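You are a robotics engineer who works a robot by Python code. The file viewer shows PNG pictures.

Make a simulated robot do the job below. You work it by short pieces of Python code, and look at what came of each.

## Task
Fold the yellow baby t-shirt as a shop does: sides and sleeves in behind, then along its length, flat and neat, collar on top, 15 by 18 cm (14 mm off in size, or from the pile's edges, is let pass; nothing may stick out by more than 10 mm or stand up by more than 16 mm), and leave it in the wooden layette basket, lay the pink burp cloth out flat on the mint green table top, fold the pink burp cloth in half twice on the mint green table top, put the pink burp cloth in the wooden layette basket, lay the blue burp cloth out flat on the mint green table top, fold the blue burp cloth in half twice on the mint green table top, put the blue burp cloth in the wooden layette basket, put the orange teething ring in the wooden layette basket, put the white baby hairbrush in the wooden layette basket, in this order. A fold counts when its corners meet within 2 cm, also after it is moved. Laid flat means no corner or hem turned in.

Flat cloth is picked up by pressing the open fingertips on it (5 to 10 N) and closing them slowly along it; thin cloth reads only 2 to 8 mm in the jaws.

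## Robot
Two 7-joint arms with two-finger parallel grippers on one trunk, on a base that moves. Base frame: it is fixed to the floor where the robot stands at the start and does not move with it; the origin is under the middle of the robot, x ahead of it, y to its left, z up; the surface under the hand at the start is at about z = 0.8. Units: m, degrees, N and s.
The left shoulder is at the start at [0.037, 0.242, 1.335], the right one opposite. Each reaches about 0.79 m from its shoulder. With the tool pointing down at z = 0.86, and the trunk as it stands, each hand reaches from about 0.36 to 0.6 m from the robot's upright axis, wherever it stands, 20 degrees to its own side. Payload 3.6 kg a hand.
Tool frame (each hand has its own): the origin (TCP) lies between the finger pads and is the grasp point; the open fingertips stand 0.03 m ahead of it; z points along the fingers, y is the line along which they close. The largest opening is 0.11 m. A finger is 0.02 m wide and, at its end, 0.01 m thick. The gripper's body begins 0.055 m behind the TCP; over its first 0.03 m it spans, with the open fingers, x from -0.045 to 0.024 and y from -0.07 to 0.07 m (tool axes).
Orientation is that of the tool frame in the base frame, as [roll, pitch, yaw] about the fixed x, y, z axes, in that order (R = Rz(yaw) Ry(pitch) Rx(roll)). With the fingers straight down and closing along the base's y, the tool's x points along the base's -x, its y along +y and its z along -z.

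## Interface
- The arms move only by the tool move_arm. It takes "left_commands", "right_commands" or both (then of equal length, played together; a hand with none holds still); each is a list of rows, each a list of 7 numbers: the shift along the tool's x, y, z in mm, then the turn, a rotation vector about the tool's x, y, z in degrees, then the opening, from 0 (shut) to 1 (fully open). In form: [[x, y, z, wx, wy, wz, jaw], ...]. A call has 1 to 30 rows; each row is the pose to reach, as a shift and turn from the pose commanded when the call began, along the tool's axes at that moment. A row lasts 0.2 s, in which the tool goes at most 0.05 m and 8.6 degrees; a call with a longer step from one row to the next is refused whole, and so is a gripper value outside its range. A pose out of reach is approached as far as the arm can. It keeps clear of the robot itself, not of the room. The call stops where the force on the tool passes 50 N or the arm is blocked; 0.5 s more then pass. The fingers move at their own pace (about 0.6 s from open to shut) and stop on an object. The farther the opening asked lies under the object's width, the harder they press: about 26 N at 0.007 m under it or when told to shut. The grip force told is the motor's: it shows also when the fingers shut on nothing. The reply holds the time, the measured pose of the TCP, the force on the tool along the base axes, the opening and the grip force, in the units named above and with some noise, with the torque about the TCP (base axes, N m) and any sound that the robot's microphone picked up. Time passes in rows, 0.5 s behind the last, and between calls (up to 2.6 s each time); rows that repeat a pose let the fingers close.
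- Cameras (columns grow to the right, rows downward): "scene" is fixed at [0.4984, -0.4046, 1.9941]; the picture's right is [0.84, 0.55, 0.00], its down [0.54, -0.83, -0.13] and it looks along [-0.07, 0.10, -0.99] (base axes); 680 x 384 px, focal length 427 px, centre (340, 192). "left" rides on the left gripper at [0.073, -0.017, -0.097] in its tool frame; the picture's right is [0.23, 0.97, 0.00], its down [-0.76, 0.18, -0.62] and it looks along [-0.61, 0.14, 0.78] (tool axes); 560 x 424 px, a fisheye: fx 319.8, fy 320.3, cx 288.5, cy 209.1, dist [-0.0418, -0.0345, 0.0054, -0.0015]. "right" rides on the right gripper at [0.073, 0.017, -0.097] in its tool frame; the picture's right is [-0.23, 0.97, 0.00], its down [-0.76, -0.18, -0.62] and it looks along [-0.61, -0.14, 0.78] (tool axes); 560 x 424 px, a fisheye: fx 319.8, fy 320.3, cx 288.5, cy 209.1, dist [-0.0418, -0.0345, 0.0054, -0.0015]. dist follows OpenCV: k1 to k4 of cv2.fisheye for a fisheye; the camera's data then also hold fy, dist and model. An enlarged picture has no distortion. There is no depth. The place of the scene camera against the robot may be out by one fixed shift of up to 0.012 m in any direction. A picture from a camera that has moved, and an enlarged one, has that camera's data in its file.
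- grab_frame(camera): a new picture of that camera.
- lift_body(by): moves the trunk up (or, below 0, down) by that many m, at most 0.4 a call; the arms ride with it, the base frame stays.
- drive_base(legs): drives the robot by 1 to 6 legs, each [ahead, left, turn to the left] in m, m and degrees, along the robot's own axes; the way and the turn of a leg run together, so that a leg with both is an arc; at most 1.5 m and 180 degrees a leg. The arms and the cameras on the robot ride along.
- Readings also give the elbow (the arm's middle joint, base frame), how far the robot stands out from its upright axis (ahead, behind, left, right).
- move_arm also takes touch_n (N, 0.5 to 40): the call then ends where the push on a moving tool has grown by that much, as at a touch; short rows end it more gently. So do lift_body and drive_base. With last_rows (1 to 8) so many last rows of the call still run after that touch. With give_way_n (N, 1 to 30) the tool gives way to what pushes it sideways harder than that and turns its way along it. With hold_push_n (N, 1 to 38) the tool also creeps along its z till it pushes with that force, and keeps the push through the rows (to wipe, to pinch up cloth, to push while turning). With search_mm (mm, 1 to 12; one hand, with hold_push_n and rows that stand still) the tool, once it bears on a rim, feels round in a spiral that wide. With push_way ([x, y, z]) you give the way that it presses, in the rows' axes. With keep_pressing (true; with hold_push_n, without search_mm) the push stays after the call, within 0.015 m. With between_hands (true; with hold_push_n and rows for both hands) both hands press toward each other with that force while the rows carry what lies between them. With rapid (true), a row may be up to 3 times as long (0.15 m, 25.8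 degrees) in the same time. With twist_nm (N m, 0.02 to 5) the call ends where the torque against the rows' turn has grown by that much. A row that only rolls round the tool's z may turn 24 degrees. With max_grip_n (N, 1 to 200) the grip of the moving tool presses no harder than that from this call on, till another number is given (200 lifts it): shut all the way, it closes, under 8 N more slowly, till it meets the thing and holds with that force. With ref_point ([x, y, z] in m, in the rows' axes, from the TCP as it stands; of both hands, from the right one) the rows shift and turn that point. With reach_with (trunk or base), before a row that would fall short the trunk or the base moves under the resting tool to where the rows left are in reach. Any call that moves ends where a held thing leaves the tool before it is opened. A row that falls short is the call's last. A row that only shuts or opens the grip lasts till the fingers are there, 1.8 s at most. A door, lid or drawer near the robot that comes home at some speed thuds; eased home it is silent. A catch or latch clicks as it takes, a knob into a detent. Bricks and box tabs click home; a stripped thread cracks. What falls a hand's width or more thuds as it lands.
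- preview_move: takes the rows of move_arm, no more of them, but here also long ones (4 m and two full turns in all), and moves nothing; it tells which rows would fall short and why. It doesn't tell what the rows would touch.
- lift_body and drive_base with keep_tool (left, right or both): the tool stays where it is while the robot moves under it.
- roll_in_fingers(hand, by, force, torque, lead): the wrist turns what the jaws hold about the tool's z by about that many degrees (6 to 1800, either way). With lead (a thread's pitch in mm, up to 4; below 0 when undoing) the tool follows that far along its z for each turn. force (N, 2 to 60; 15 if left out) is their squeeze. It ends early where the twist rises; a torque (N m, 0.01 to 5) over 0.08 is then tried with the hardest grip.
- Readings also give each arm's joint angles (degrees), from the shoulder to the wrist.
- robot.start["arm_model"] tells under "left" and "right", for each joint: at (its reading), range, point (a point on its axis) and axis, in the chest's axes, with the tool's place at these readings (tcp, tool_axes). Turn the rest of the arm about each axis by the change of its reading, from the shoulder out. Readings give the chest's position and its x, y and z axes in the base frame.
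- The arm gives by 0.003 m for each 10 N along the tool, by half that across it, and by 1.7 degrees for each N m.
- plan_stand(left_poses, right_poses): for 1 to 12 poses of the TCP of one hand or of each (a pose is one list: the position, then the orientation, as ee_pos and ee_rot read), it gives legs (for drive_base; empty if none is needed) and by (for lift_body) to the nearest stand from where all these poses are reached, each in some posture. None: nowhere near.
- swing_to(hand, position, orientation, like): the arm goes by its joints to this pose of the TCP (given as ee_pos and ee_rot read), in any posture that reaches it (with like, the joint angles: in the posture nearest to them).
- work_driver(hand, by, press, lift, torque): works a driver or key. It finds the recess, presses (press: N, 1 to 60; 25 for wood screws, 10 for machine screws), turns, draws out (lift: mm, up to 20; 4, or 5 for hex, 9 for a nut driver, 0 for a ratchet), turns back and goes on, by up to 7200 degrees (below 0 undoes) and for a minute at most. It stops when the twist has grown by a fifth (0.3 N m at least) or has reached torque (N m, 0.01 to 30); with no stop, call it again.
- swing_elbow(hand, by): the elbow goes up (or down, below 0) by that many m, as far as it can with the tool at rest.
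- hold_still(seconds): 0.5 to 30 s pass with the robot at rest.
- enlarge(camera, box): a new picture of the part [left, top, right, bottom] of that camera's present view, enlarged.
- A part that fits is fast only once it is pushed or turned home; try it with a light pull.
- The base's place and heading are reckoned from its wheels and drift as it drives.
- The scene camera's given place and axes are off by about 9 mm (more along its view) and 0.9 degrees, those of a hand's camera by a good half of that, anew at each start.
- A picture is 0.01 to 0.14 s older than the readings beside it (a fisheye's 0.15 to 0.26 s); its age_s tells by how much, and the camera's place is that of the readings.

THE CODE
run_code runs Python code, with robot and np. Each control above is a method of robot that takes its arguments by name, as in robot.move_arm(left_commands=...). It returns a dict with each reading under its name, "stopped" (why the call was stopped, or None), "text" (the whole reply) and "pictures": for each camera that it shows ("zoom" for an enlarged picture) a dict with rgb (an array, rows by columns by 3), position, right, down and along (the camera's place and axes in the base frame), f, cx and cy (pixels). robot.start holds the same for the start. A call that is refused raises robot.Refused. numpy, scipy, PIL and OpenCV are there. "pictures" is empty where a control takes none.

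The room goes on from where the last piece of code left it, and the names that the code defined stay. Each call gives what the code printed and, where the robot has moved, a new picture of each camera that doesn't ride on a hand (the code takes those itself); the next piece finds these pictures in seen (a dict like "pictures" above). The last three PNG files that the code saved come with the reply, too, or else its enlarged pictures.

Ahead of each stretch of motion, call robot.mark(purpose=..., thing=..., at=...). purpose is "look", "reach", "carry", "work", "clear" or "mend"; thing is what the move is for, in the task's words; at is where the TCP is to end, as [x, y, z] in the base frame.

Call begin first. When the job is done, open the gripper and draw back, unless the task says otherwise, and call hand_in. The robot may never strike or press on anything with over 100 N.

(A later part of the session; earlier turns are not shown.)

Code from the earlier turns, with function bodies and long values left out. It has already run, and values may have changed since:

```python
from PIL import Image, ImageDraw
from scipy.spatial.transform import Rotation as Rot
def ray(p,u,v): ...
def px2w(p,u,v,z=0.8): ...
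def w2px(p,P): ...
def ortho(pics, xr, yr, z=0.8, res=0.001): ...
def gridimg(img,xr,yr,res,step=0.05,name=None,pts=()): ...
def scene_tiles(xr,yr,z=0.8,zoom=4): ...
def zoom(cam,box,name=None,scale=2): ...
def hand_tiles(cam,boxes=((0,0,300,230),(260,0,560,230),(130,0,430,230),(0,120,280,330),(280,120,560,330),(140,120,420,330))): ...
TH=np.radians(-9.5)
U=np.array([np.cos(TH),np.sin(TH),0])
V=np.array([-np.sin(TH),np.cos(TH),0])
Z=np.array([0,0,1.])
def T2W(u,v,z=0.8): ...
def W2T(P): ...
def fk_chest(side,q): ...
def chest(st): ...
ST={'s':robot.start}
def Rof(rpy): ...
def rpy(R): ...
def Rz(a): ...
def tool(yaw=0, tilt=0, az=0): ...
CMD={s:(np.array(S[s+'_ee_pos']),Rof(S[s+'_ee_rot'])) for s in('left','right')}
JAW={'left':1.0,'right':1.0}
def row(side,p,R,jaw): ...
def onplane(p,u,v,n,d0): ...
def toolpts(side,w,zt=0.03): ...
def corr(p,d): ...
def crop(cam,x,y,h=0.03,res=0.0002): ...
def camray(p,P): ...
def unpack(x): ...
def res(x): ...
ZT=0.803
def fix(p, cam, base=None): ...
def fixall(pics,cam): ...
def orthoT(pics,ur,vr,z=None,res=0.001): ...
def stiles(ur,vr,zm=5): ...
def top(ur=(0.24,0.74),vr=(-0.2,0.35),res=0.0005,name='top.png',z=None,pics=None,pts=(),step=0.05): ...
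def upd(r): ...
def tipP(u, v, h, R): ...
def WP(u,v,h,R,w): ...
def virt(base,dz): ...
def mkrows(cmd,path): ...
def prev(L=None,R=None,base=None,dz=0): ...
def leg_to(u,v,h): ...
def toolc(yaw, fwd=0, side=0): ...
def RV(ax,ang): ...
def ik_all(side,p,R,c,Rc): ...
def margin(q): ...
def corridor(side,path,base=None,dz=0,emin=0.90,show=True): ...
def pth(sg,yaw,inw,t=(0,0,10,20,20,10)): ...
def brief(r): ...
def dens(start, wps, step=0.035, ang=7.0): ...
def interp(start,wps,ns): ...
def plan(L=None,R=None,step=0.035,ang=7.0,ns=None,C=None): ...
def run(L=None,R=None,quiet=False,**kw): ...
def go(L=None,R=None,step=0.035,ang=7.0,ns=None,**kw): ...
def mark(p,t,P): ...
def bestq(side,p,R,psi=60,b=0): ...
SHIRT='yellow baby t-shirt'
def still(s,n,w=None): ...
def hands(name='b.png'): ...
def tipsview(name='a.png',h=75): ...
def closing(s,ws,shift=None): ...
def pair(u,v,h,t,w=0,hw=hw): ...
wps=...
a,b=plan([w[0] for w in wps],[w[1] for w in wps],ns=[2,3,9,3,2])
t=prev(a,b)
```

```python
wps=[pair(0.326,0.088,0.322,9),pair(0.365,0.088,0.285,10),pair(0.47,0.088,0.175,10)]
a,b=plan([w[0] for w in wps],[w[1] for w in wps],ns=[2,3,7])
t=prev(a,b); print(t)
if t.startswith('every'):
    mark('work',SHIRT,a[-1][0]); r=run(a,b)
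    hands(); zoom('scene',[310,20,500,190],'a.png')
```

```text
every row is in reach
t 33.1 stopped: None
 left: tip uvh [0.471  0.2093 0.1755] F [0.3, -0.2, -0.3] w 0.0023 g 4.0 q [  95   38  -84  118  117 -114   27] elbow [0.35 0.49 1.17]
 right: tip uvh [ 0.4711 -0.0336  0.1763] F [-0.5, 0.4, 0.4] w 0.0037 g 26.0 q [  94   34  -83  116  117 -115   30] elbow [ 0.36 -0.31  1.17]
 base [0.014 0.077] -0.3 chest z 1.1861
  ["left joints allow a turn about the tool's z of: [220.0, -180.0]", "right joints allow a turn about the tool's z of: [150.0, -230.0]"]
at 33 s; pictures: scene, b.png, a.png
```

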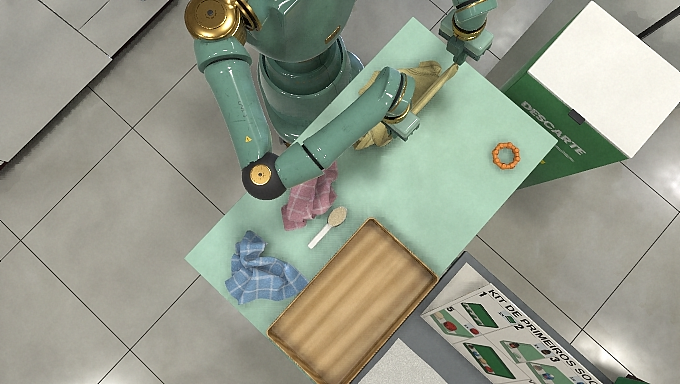

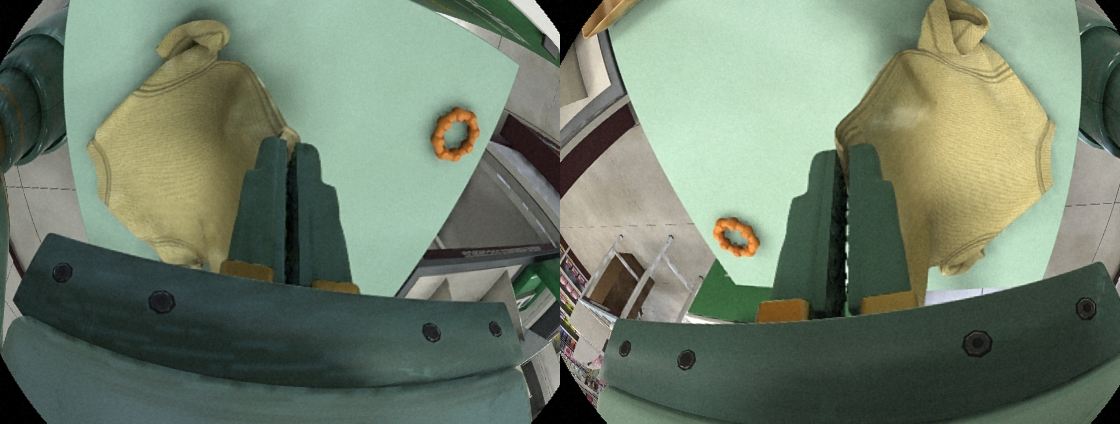

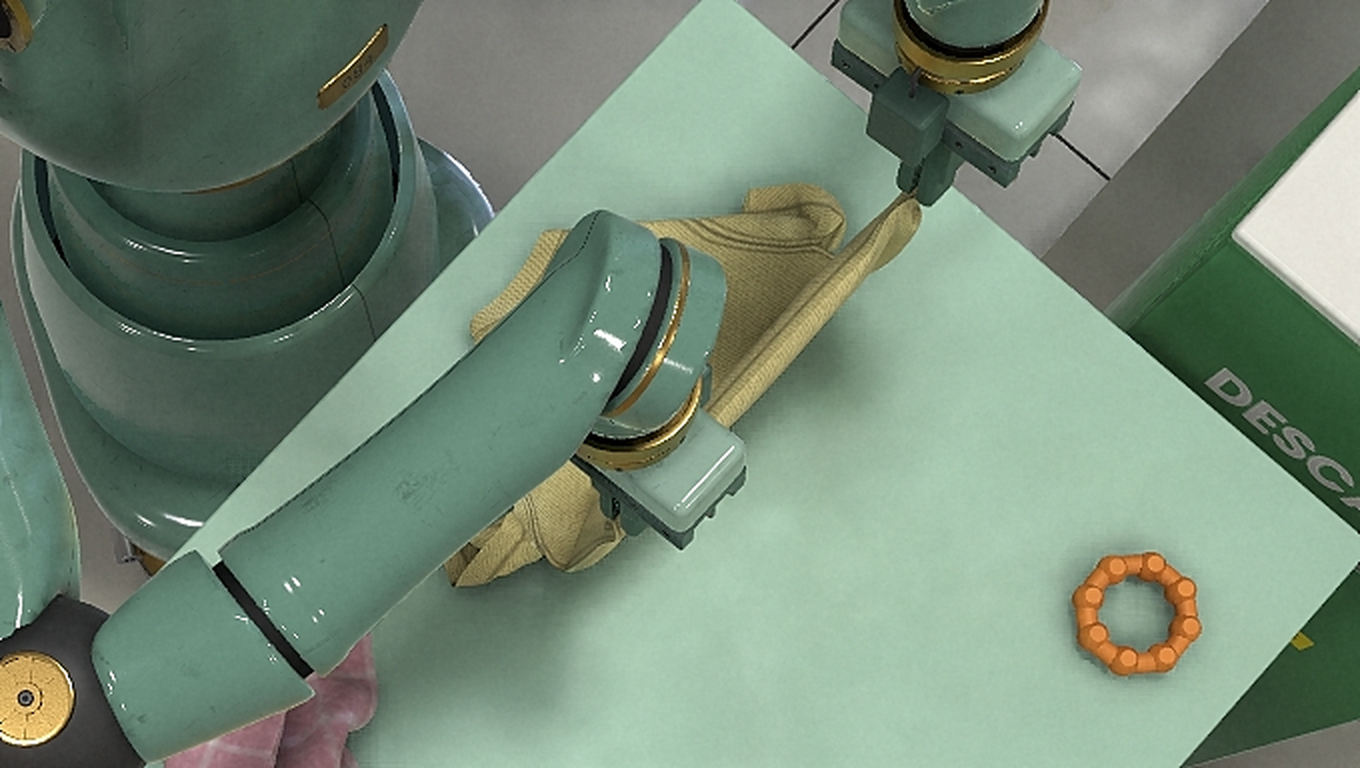

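```python
z1=zoom('left',[130,0,270,120],'a.png'); z2=zoom('right',[320,0,470,120],'b.png')
```

```text
at 33 s; pictures: a.png, b.png
```

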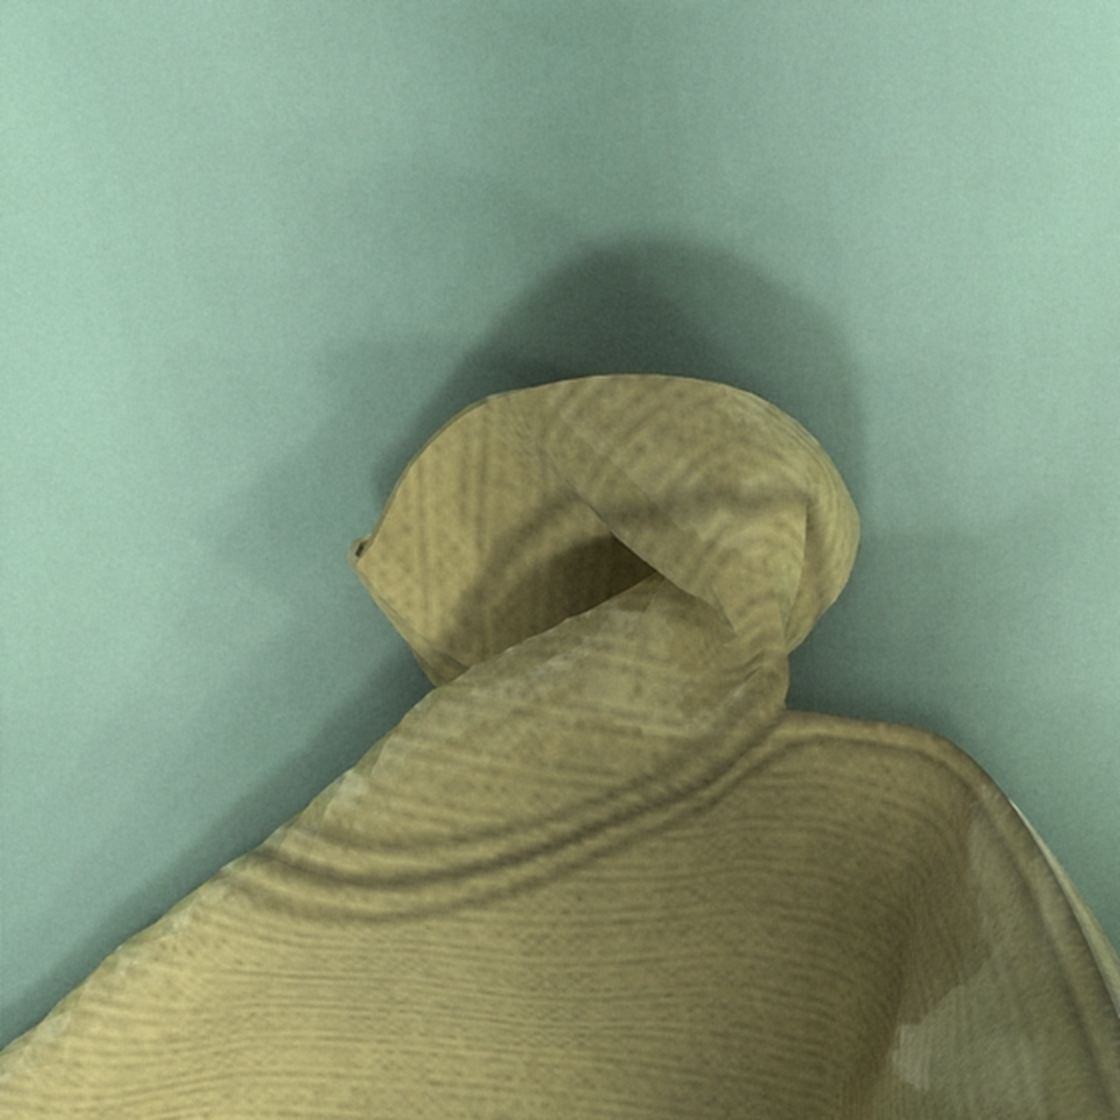

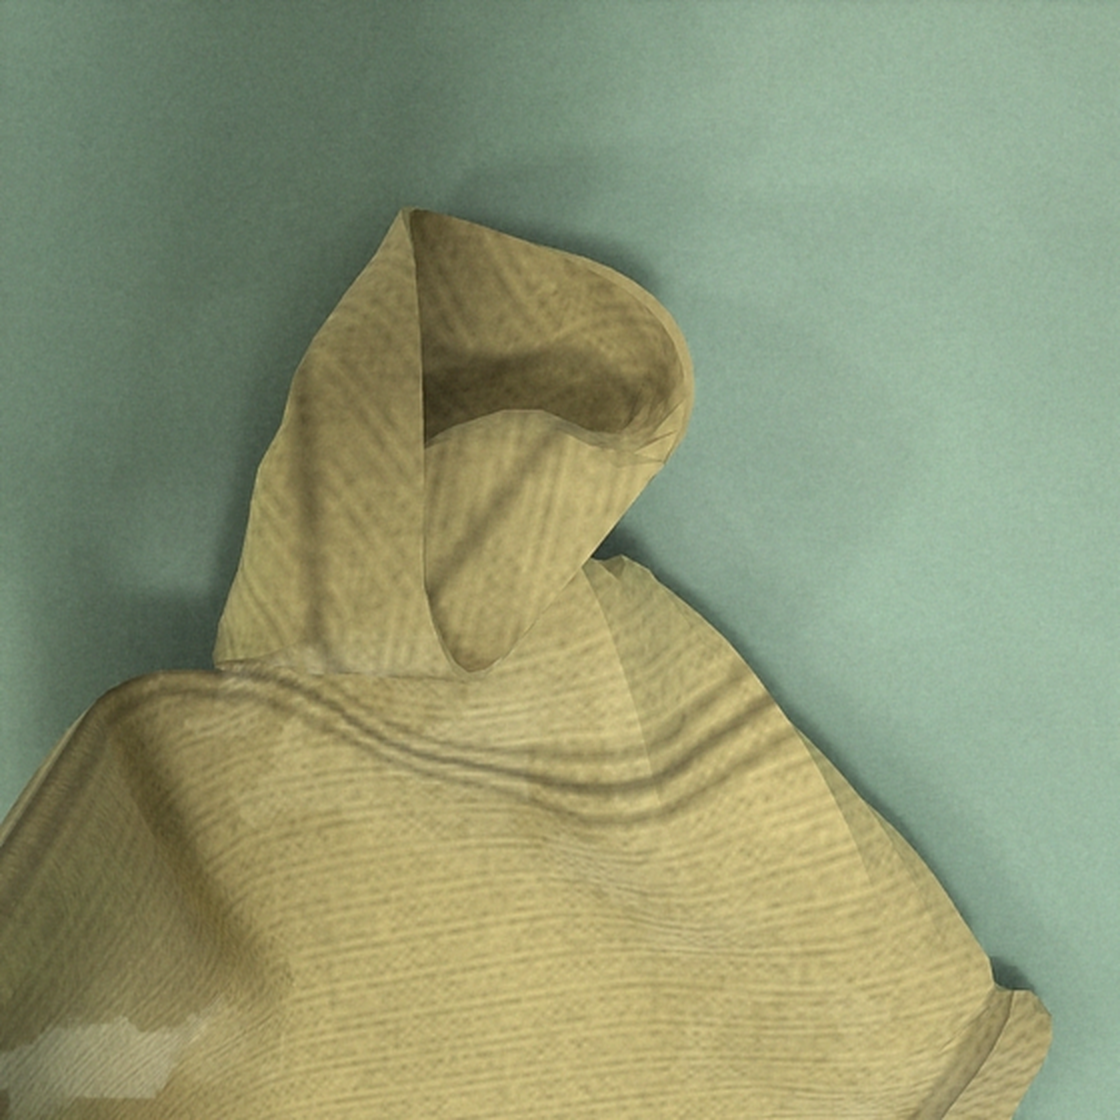

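```python
wps=[pair(0.60,0.088,0.042,10),pair(0.626,0.088,0.014,10),pair(0.634,0.088,0.006,10)]
a,b=plan([w[0] for w in wps],[w[1] for w in wps],ns=[8,2,2])
t=prev(a,b); print(t)
if t.startswith('every'):
    mark('work',SHIRT,a[-1][0]); r=run(a,b)
    hands(); tipsview(h=90)
```

```text
every row is in reach
t 36.3 stopped: None
 left: tip uvh [0.6339 0.2087 0.0069] F [0.7, -0.1, -0.1] w 0.0023 g 4.3 q [ 76  18 -79  64  89 -91 -17] elbow [0.37 0.39 1.07]
 right: tip uvh [ 0.6341 -0.0346  0.0059] F [-0.8, 0.5, 0.8] w 0.0037 g 25.6 q [ 75  15 -78  62  87 -92 -16] elbow [ 0.37 -0.22  1.07]
 base [0.014 0.077] -0.3 chest z 1.1861
  ["left joints allow a turn about the tool's z of: [150.0, -190.0]", "right joints allow a turn about the tool's z of: [190.0, -150.0]"]
at 36 s; pictures: scene, b.png, a.png
```

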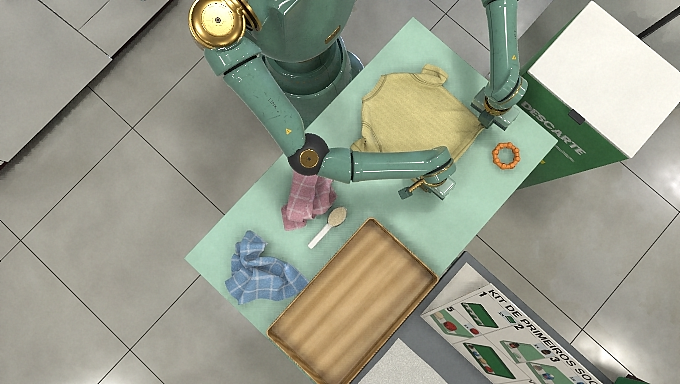

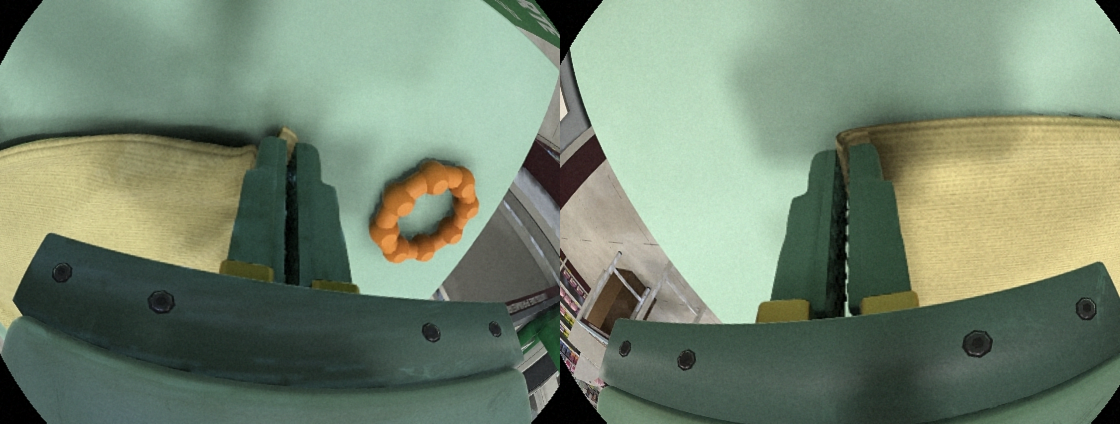

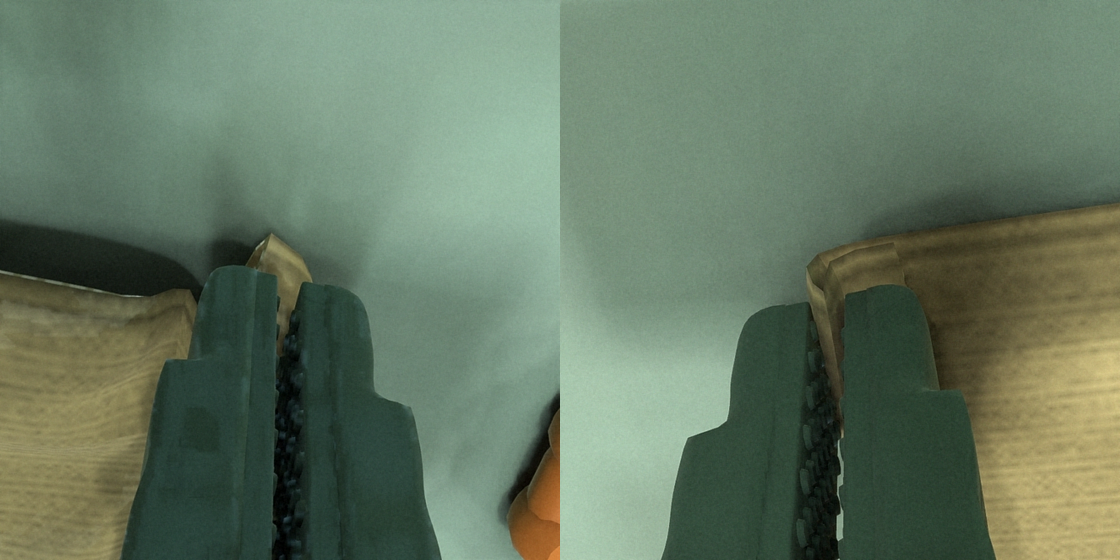

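```python
wps=[pair(0.649,0.088,0.012,12,0.036),pair(0.660,0.088,0.022,14,0.036),pair(0.660,0.088,0.07,16,0.036)]
a,b=plan([w[0] for w in wps],[w[1] for w in wps],ns=[3,2,2])
t=prev(a,b); print(t)
if t.startswith('every'):
    mark('clear',SHIRT,a[-1][0]); r=run(a,b)
    hands(); top(res=0.0006);
```

```text
every row is in reach
t 38.9 stopped: None
 left: tip uvh [0.6597 0.2096 0.0701] F [0.4, -0.1, -0.6] w 0.0362 g 0.0 q [ 80  20 -77  69  88 -94 -14] elbow [0.38 0.4  1.09]
 right: tip uvh [ 0.6607 -0.0338  0.0697] F [-0.6, 0.3, 0.4] w 0.0358 g 0.2 q [ 80  16 -76  66  87 -96 -13] elbow [ 0.38 -0.22  1.09]
 base [0.014 0.077] -0.3 chest z 1.1861
  ["left joints allow a turn about the tool's z of: [150.0, -180.0]", "right joints allow a turn about the tool's z of: [180.0, -160.0]"]
at 39 s; pictures: scene, b.png, top.png
```

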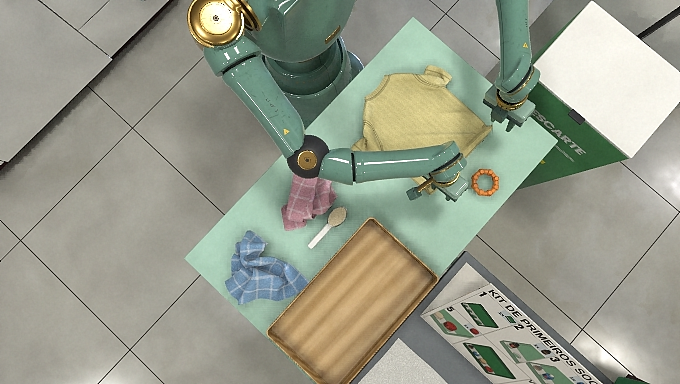

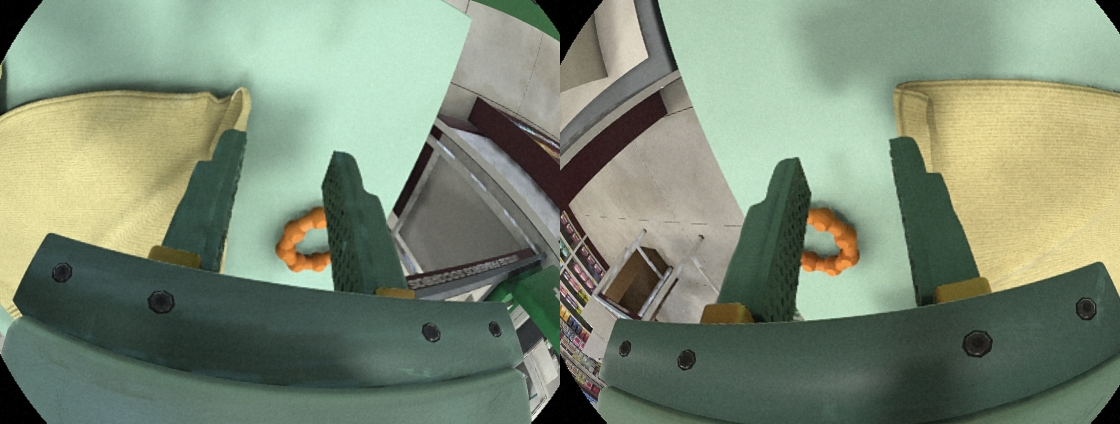

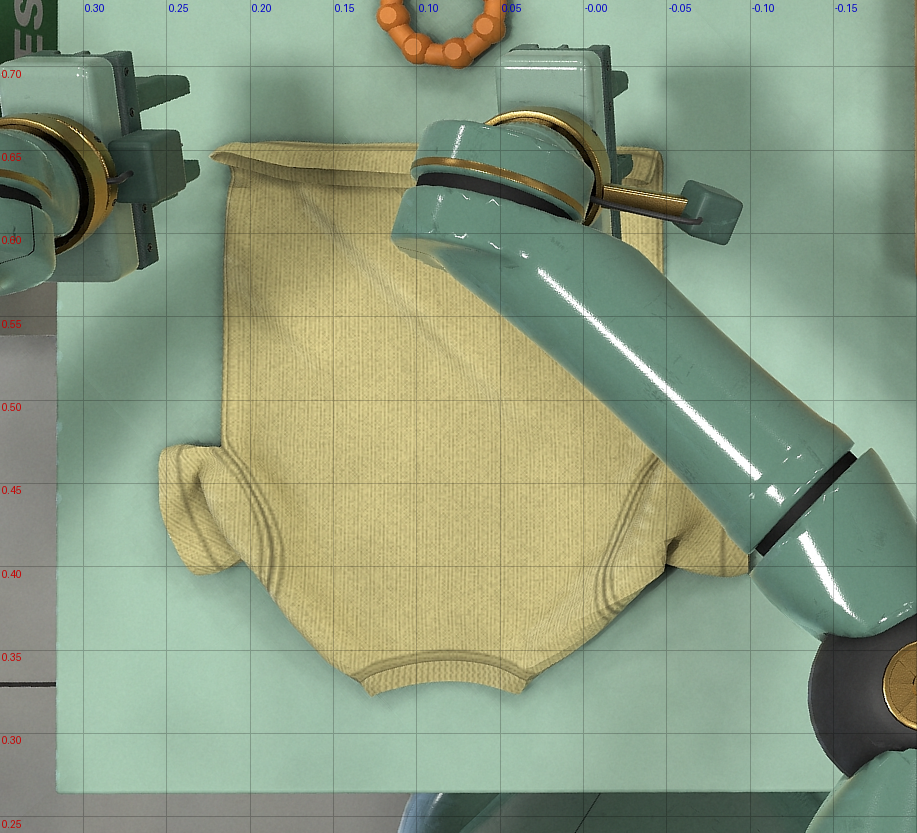

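```python
print(r['text'])
zs=[zoom('left',[170,60,290,180]),zoom('right',[300,55,420,175])]
Image.fromarray(np.hstack([z['rgb'] for z in zs])).save('a.png')
z=zoom('scene',[395,50,509,114],'b.png')
z=zoom('scene',[420,100,534,164],'c.png')
```

```text
clock: 38.9
left_ee_pos: [0.677, 0.0993, 0.9019]
left_ee_rot: [163.8, 0.1, 80.4]
left_ft_force: [0.4, -0.1, -0.6]
left_ft_torque: [0.0, 0.03, -0.01]
left_width: 0.0362
left_gripper_force: 0.0
left_joint angles: [80.3, 20.3, -76.8, 68.7, 88.1, -94.0, -14.2]
left_elbow: [0.44, 0.3319, 1.0949]
right_ee_pos: [0.638, -0.1409, 0.9016]
right_ee_rot: [-164.1, -0.3, -99.7]
right_ft_force: [-0.6, 0.3, 0.4]
right_ft_torque: [-0.05, -0.06, -0.01]
right_width: 0.0358
right_gripper_force: 0.2
right_joint angles: [80.0, 16.1, -75.7, 65.5, 87.1, -95.7, -12.9]
right_elbow: [0.341, -0.2849, 1.0931]
left joints allow a turn about the tool's z of: [150.0, -180.0]
right joints allow a turn about the tool's z of: [180.0, -160.0]
trunk travel left (down, up): [-0.299, 0.464]
robot x, y, heading: [0.0262, 0.0737, -9.8]
stands out: [0.68, 0.3, 0.4, 0.38]
chest position: [0.0824, 0.0641, 1.1861]
chest axes: [[0.9751, -0.1646, -0.1486], [0.1664, 0.9861, 0.0], [0.1466, -0.0247, 0.9889]]
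at 39 s; pictures: a.png, b.png, c.png
```

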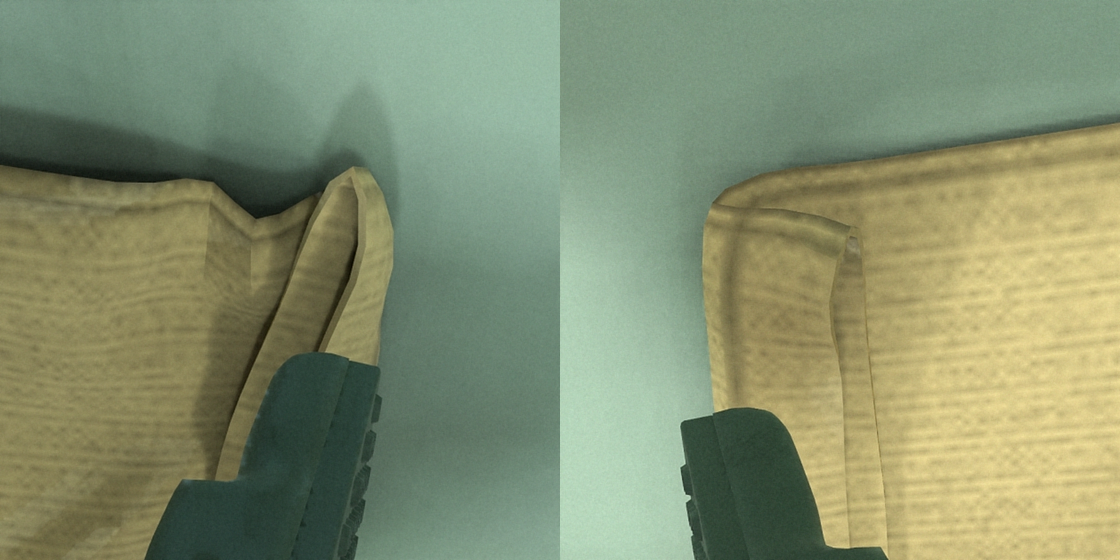

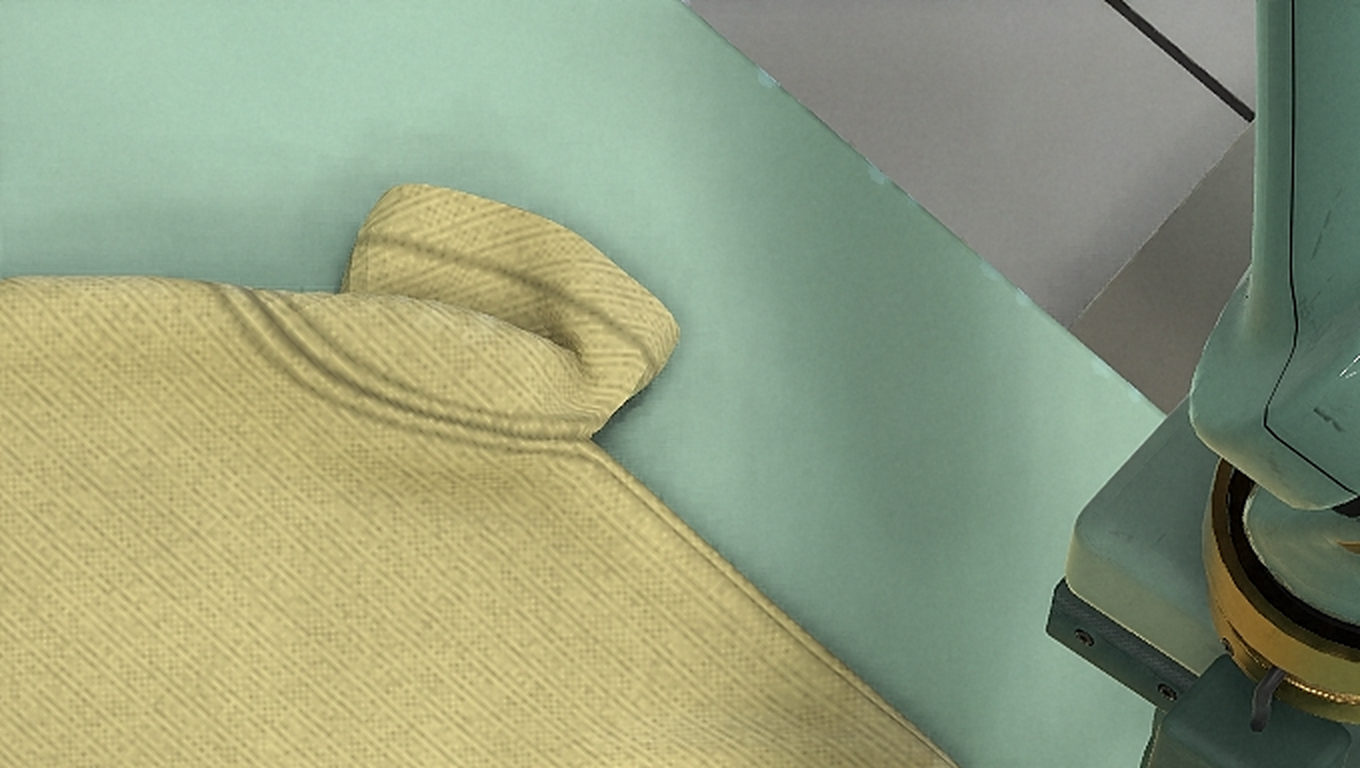

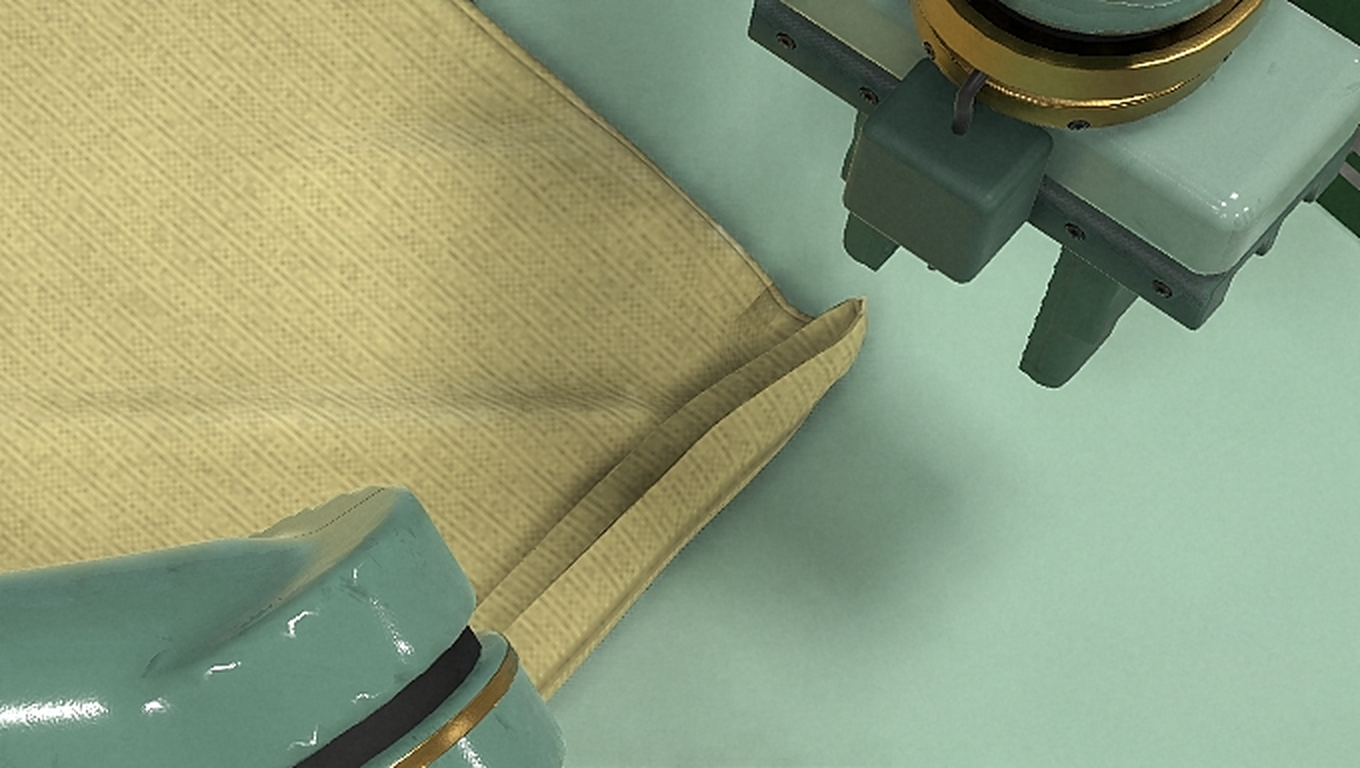

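```python
def virt(base,dz):
    s=ST['s']; bx,by,bh=s['robot x, y, heading']
    if base is None: nb=np.array([bx,by,0]); nh=bh
    else: nb=T2W(base[0],base[1],0); nh=base[2]+np.degrees(TH)
    Q=Rz(nh-bh); f=lambda p: Q@(p-np.array([bx,by,0]))+nb+dz*Z
    c,Rc=chest(s); c=f(c); Rc=Q@Rc
    if dz:
        dp=np.radians(-39*dz); fw=Rz(nh)[:,0]; c=c+fw*0.385*dp; Rc=Rot.from_rotvec(Rz(nh)[:,1]*dp).as_matrix()@Rc
    return {k:(f(p),Q@R) for k,(p,R) in CMD.items()}, c, Rc
P=lambda u,h,w: pair(u,0.083,h,1.5,w,hw=0.08)
wps=[P(0.607,0.04,0.004),P(0.607,0.008,0.004),P(0.607,0.0,0.004),P(0.64,0.0,0.07)]
a,b=plan([w[0] for w in wps],[w[1] for w in wps],ns=[4,2,1,4]); print(prev(a,b))
corridor('left',[w[0] for w in wps]); corridor('right',[w[1] for w in wps])
```

```text
every row is in reach
 b- psi  -12.. 144 best   88 m 36 q=[ 85  13 -89  61 108 -97 -12] | b+ psi  -12.. 144 best   92 m 36 q=[  87   13  -93   61 -126   94  111] |
 b- psi  -12.. 144 best   88 m 34 q=[ 82  11 -90  57 105 -92 -15] | b+ psi  -12.. 144 best   92 m 34 q=[  84   11  -94   57 -126   90  111] |
 b- psi  -12.. 144 best   88 m 34 q=[ 81  11 -90  56 104 -91 -16] | b+ psi  -12.. 144 best   88 m 34 q=[  81   11  -90   56 -130   91  110] |
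 b- psi  -20.. 144 best   88 m 25 q=[ 82   2 -90  37 106 -90 -28] | b+ psi  -20.. 144 best   88 m 25 q=[  82    2  -90   37 -127   90   99] |
 b- psi   -8.. 144 best   88 m 33 q=[ 85  10 -89  59 108 -97 -12] | b+ psi   -8.. 144 best   92 m 33 q=[  87   10  -93   59 -126   94  111] |
 b- psi  -12.. 144 best   88 m 32 q=[ 82   9 -90  55 105 -92 -15] | b+ psi  -12.. 144 best   88 m 32 q=[  82    9  -90   55 -130   92  110] |
 b- psi  -12.. 144 best   88 m 31 q=[ 81   8 -91  54 104 -91 -16] | b+ psi  -12.. 144 best   88 m 31 q=[  81    8  -91   54 -130   91  110] |
 b- psi  -16.. 144 best   88 m 22 q=[ 82  -1 -90  33 106 -89 -29] | b+ psi  -16.. 144 best   88 m 22 q=[  82   -1  -90   33 -126   89   99] |
at 39 s; pictures: scene
```

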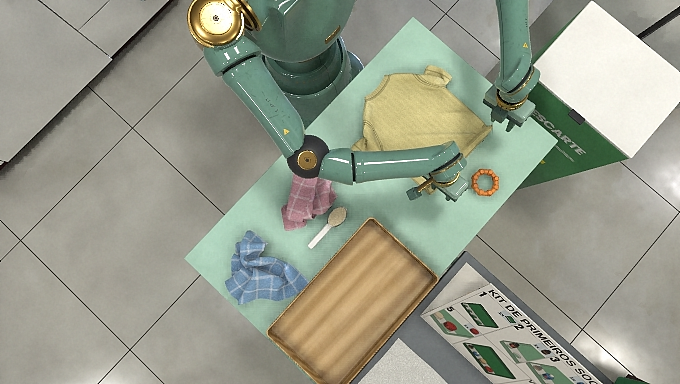

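```python
wps=[P(0.607,0.035,0.004),P(0.607,0.005,0.004)]
a,b=plan([w[0] for w in wps],[w[1] for w in wps],ns=[4,3])
mark('mend',SHIRT,a[-1][0]); r=run(a,b,quiet=True)
r=run(still('left',6),still('right',6),hold_push_n=4)
hands(); tipsview(h=100);
```

```text
t 42.4 stopped: None
 left: tip uvh [ 0.6062  0.1628 -0.0035] F [0.8, 0.0, 2.9] w 0.0037 g 0.0 q [ 75  10 -78  55  96 -99 -15] elbow [0.38 0.34 1.07]
 right: tip uvh [ 0.6068  0.0035 -0.0021] F [-0.2, -0.1, 3.4] w 0.0035 g 0.0 q [  75    7  -76   53   95 -100  -15] elbow [ 0.38 -0.18  1.06]
 base [0.014 0.077] -0.3 chest z 1.1862
  ["left joints allow a turn about the tool's z of: [150.0, -190.0]", "right joints allow a turn about the tool's z of: [190.0, -150.0]"]
at 42 s; pictures: scene, b.png, a.png
```

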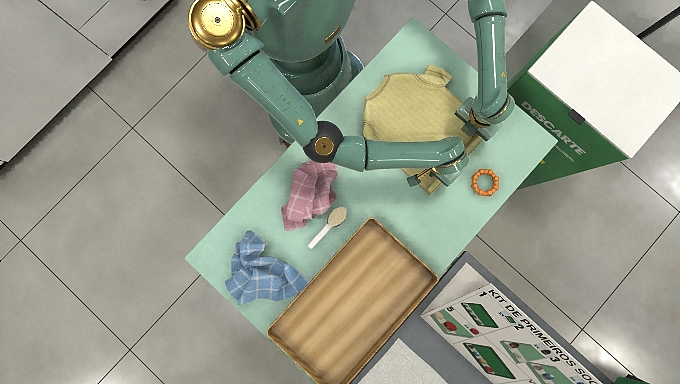

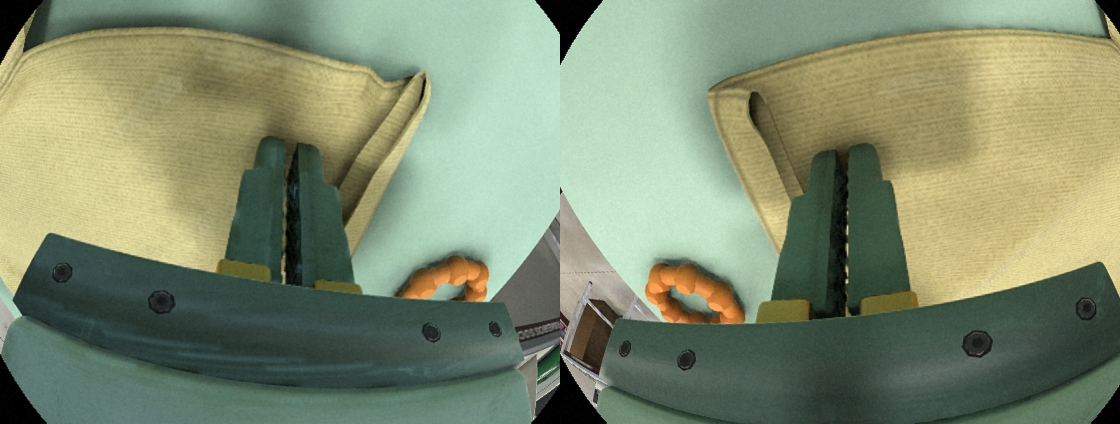

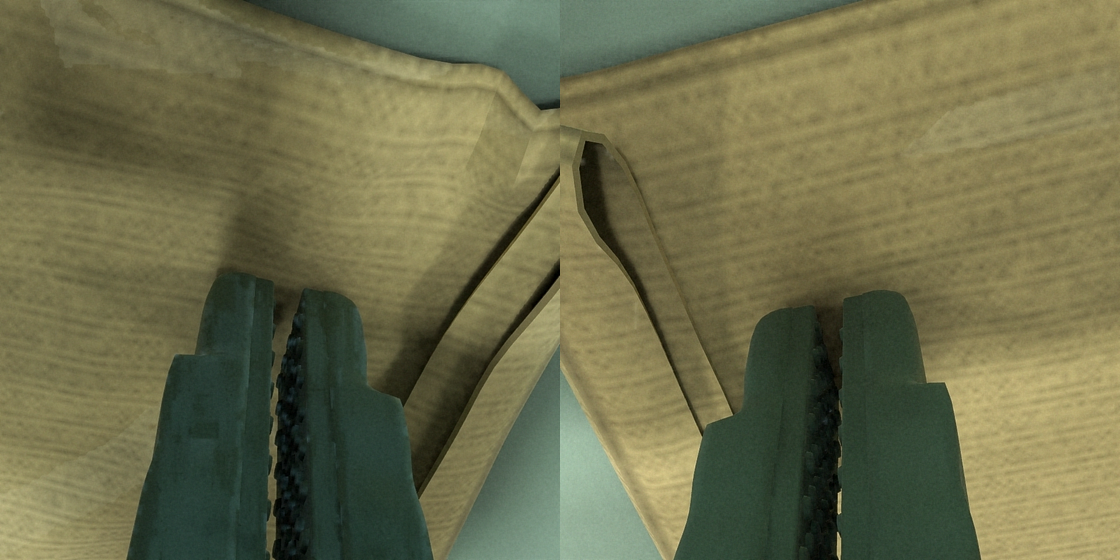

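```python
def spread(s,ws,dirw):
    p,R=CMD[s]; y=R[:,1]*np.sign(R[:,1]@dirw); w0=JAW[s]*0.11
    return [(p+y*(w-w0)/2,R,w/0.11) for w in ws]
ws=list(np.linspace(0.013,0.068,9))
r=run(spread('left',ws,U),spread('right',ws,U))
hands(); top(res=0.0006);
```

```text
t 44.7 stopped: None
 left: tip uvh [ 0.6381  0.1634 -0.0026] F [-0.2, -0.1, 1.6] w 0.0678 g 0.6 q [ 78   2 -76  36  95 -96 -27] elbow [0.38 0.3  1.08]
 right: tip uvh [ 0.6381  0.0037 -0.001 ] F [-0.8, -0.3, 3.4] w 0.0678 g 0.3 q [ 78  -2 -74  33  94 -96 -28] elbow [ 0.38 -0.13  1.08]
 base [0.014 0.077] -0.3 chest z 1.1861
  ["left joints allow a turn about the tool's z of: [140.0, -200.0]", "right joints allow a turn about the tool's z of: [200.0, -140.0]"]
at 45 s; pictures: scene, b.png, top.png
```

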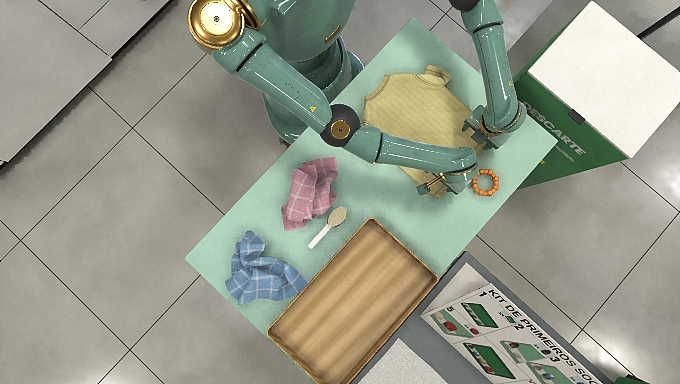

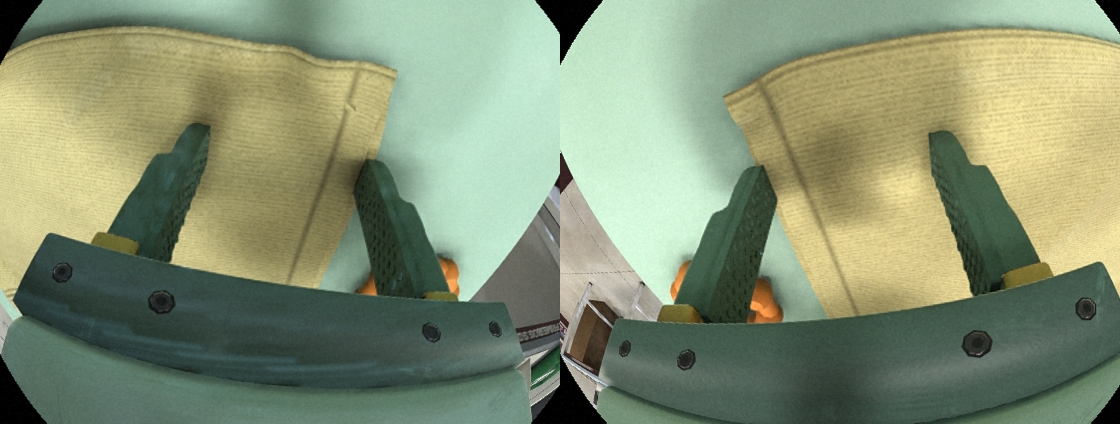

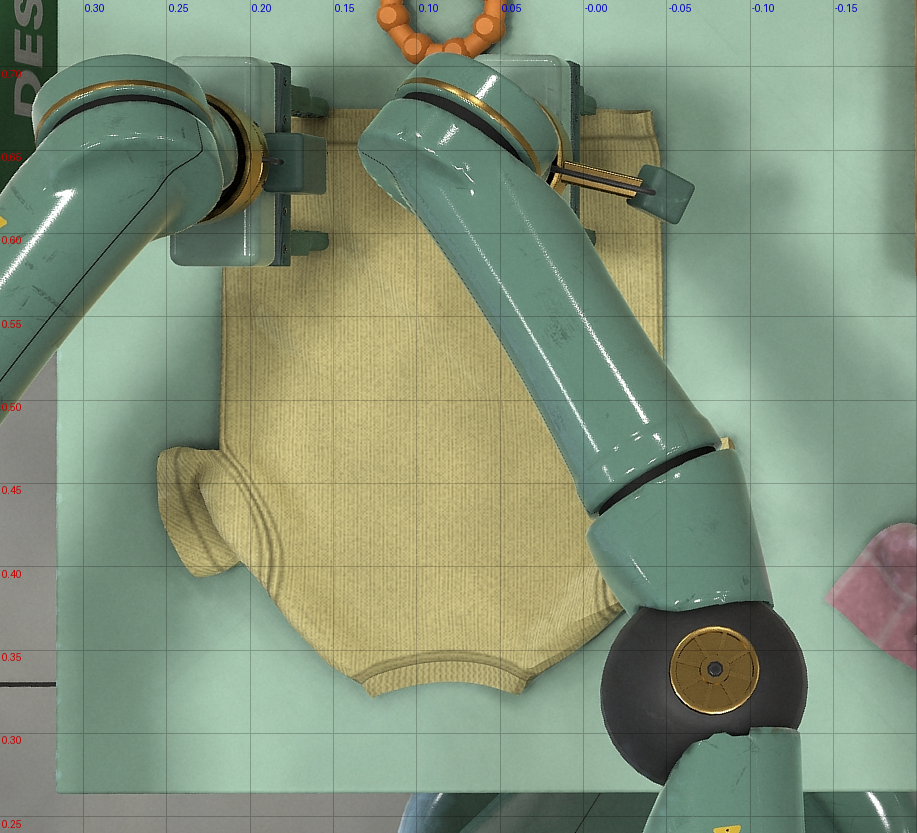

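```python
L=[WP(0.634,0.163,0.025,toolc(-90,1.5),0.068),WP(0.58,0.19,0.07,toolc(-90),0.05),WP(0.41,0.255,0.075,toolc(-90),0.035)]
R=[WP(0.634,0.003,0.025,toolc(90,1.5),0.068),WP(0.58,-0.025,0.07,toolc(90),0.05),WP(0.41,-0.10,0.075,toolc(90),0.035)]
a,b=plan(L,R,ns=[2,2,5]); t=prev(a,b); print(t)
if t.startswith('every'):
    mark('reach',SHIRT,a[-1][0]); r=run(a,b)
    hands(); zs=[zoom('left',[200,60,420,260]),zoom('right',[150,60,370,260])]
    Image.fromarray(np.hstack([z['rgb'] for z in zs])).save('a.png'); top(res=0.0006);
```

```text
every row is in reach
t 47.0 stopped: None
 left: tip uvh [0.4109 0.2535 0.0724] F [0.5, -0.2, -0.4] w 0.0348 g 0.1 q [  77   47  -83  124  108 -111   22] elbow [0.31 0.53 1.1 ]
 right: tip uvh [ 0.4111 -0.1008  0.0717] F [-0.3, 0.1, 0.3] w 0.0352 g 0.1 q [  75   47  -81  123  108 -111   21] elbow [ 0.31 -0.37  1.1 ]
 base [0.014 0.077] -0.3 chest z 1.1861
  ["left joints allow a turn about the tool's z of: [210.0, -150.0]", "right joints allow a turn about the tool's z of: [150.0, -210.0]"]
at 47 s; pictures: scene, b.png, a.png, top.png
```

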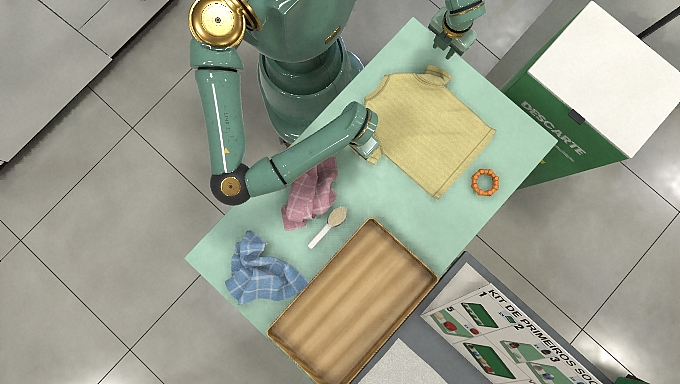

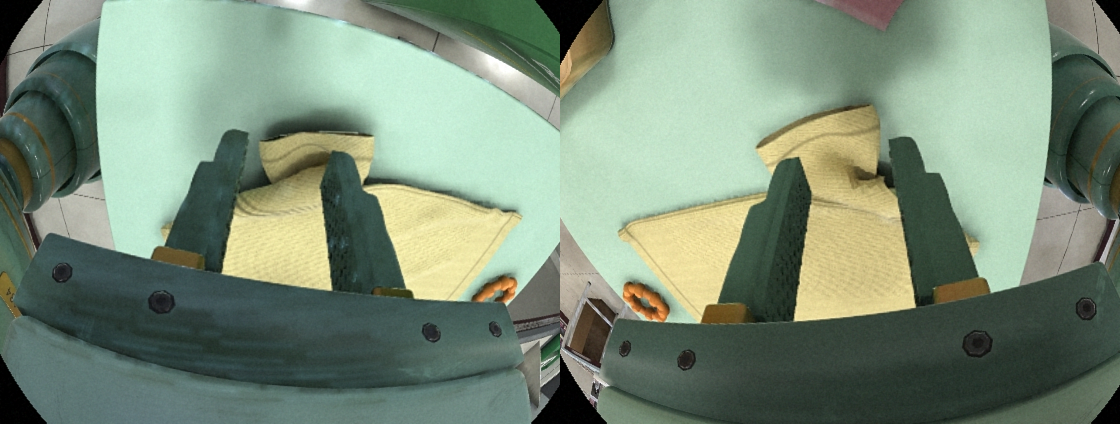

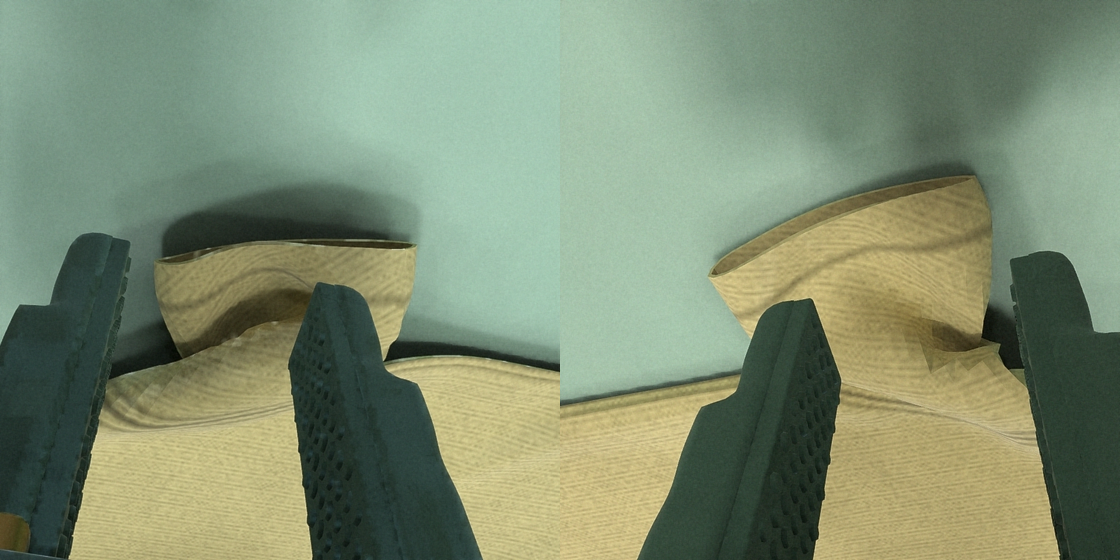

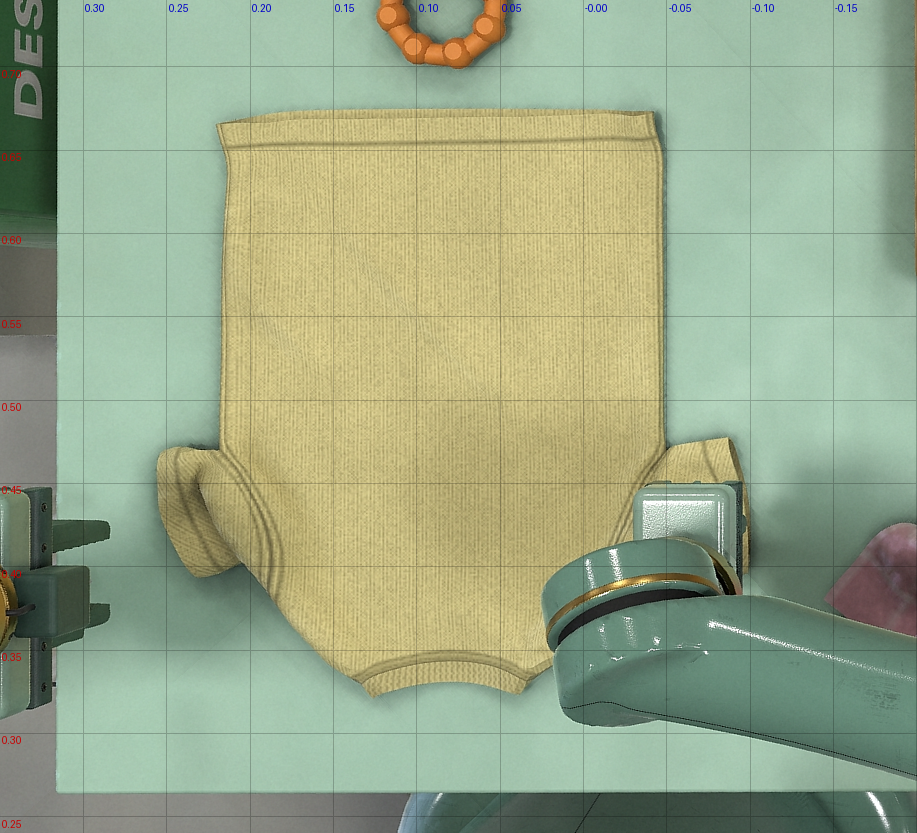

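```python
def htop(s,ur,vr,res=0.0003,z=None,step=0.02,pts=()):
    base=robot.grab_frame(camera=s)['pictures'][s]; pics=[base]
    # enlarge the part of the view that holds the region
    A,B=np.meshgrid(np.linspace(*ur,12),np.linspace(*vr,12)); uv=w2px(base,A[...,None]*U+B[...,None]*V+ZT*Z).reshape(-1,2)
    uv=uv[(uv[:,0]>0)&(uv[:,0]<560)&(uv[:,1]>0)&(uv[:,1]<320)]
    if len(uv)>1:
        u0,v0=uv.min(0);u1,v1=uv.max(0)
        if u1-u0>20 and v1-v0>20: pics.append(zoom(s,[u0,v0,u1,v1]))
    return np.array(gridimg(orthoT(fixall(pics,s),ur,vr,ZT+0.002 if z is None else z,res),ur,vr,res,step=step,pts=pts))
Image.fromarray(np.hstack([htop('left',(0.34,0.52),(0.15,0.31)),htop('right',(0.34,0.52),(-0.15,0.01))])).save('a.png')
```

```text
at 47 s; pictures: a.png
```

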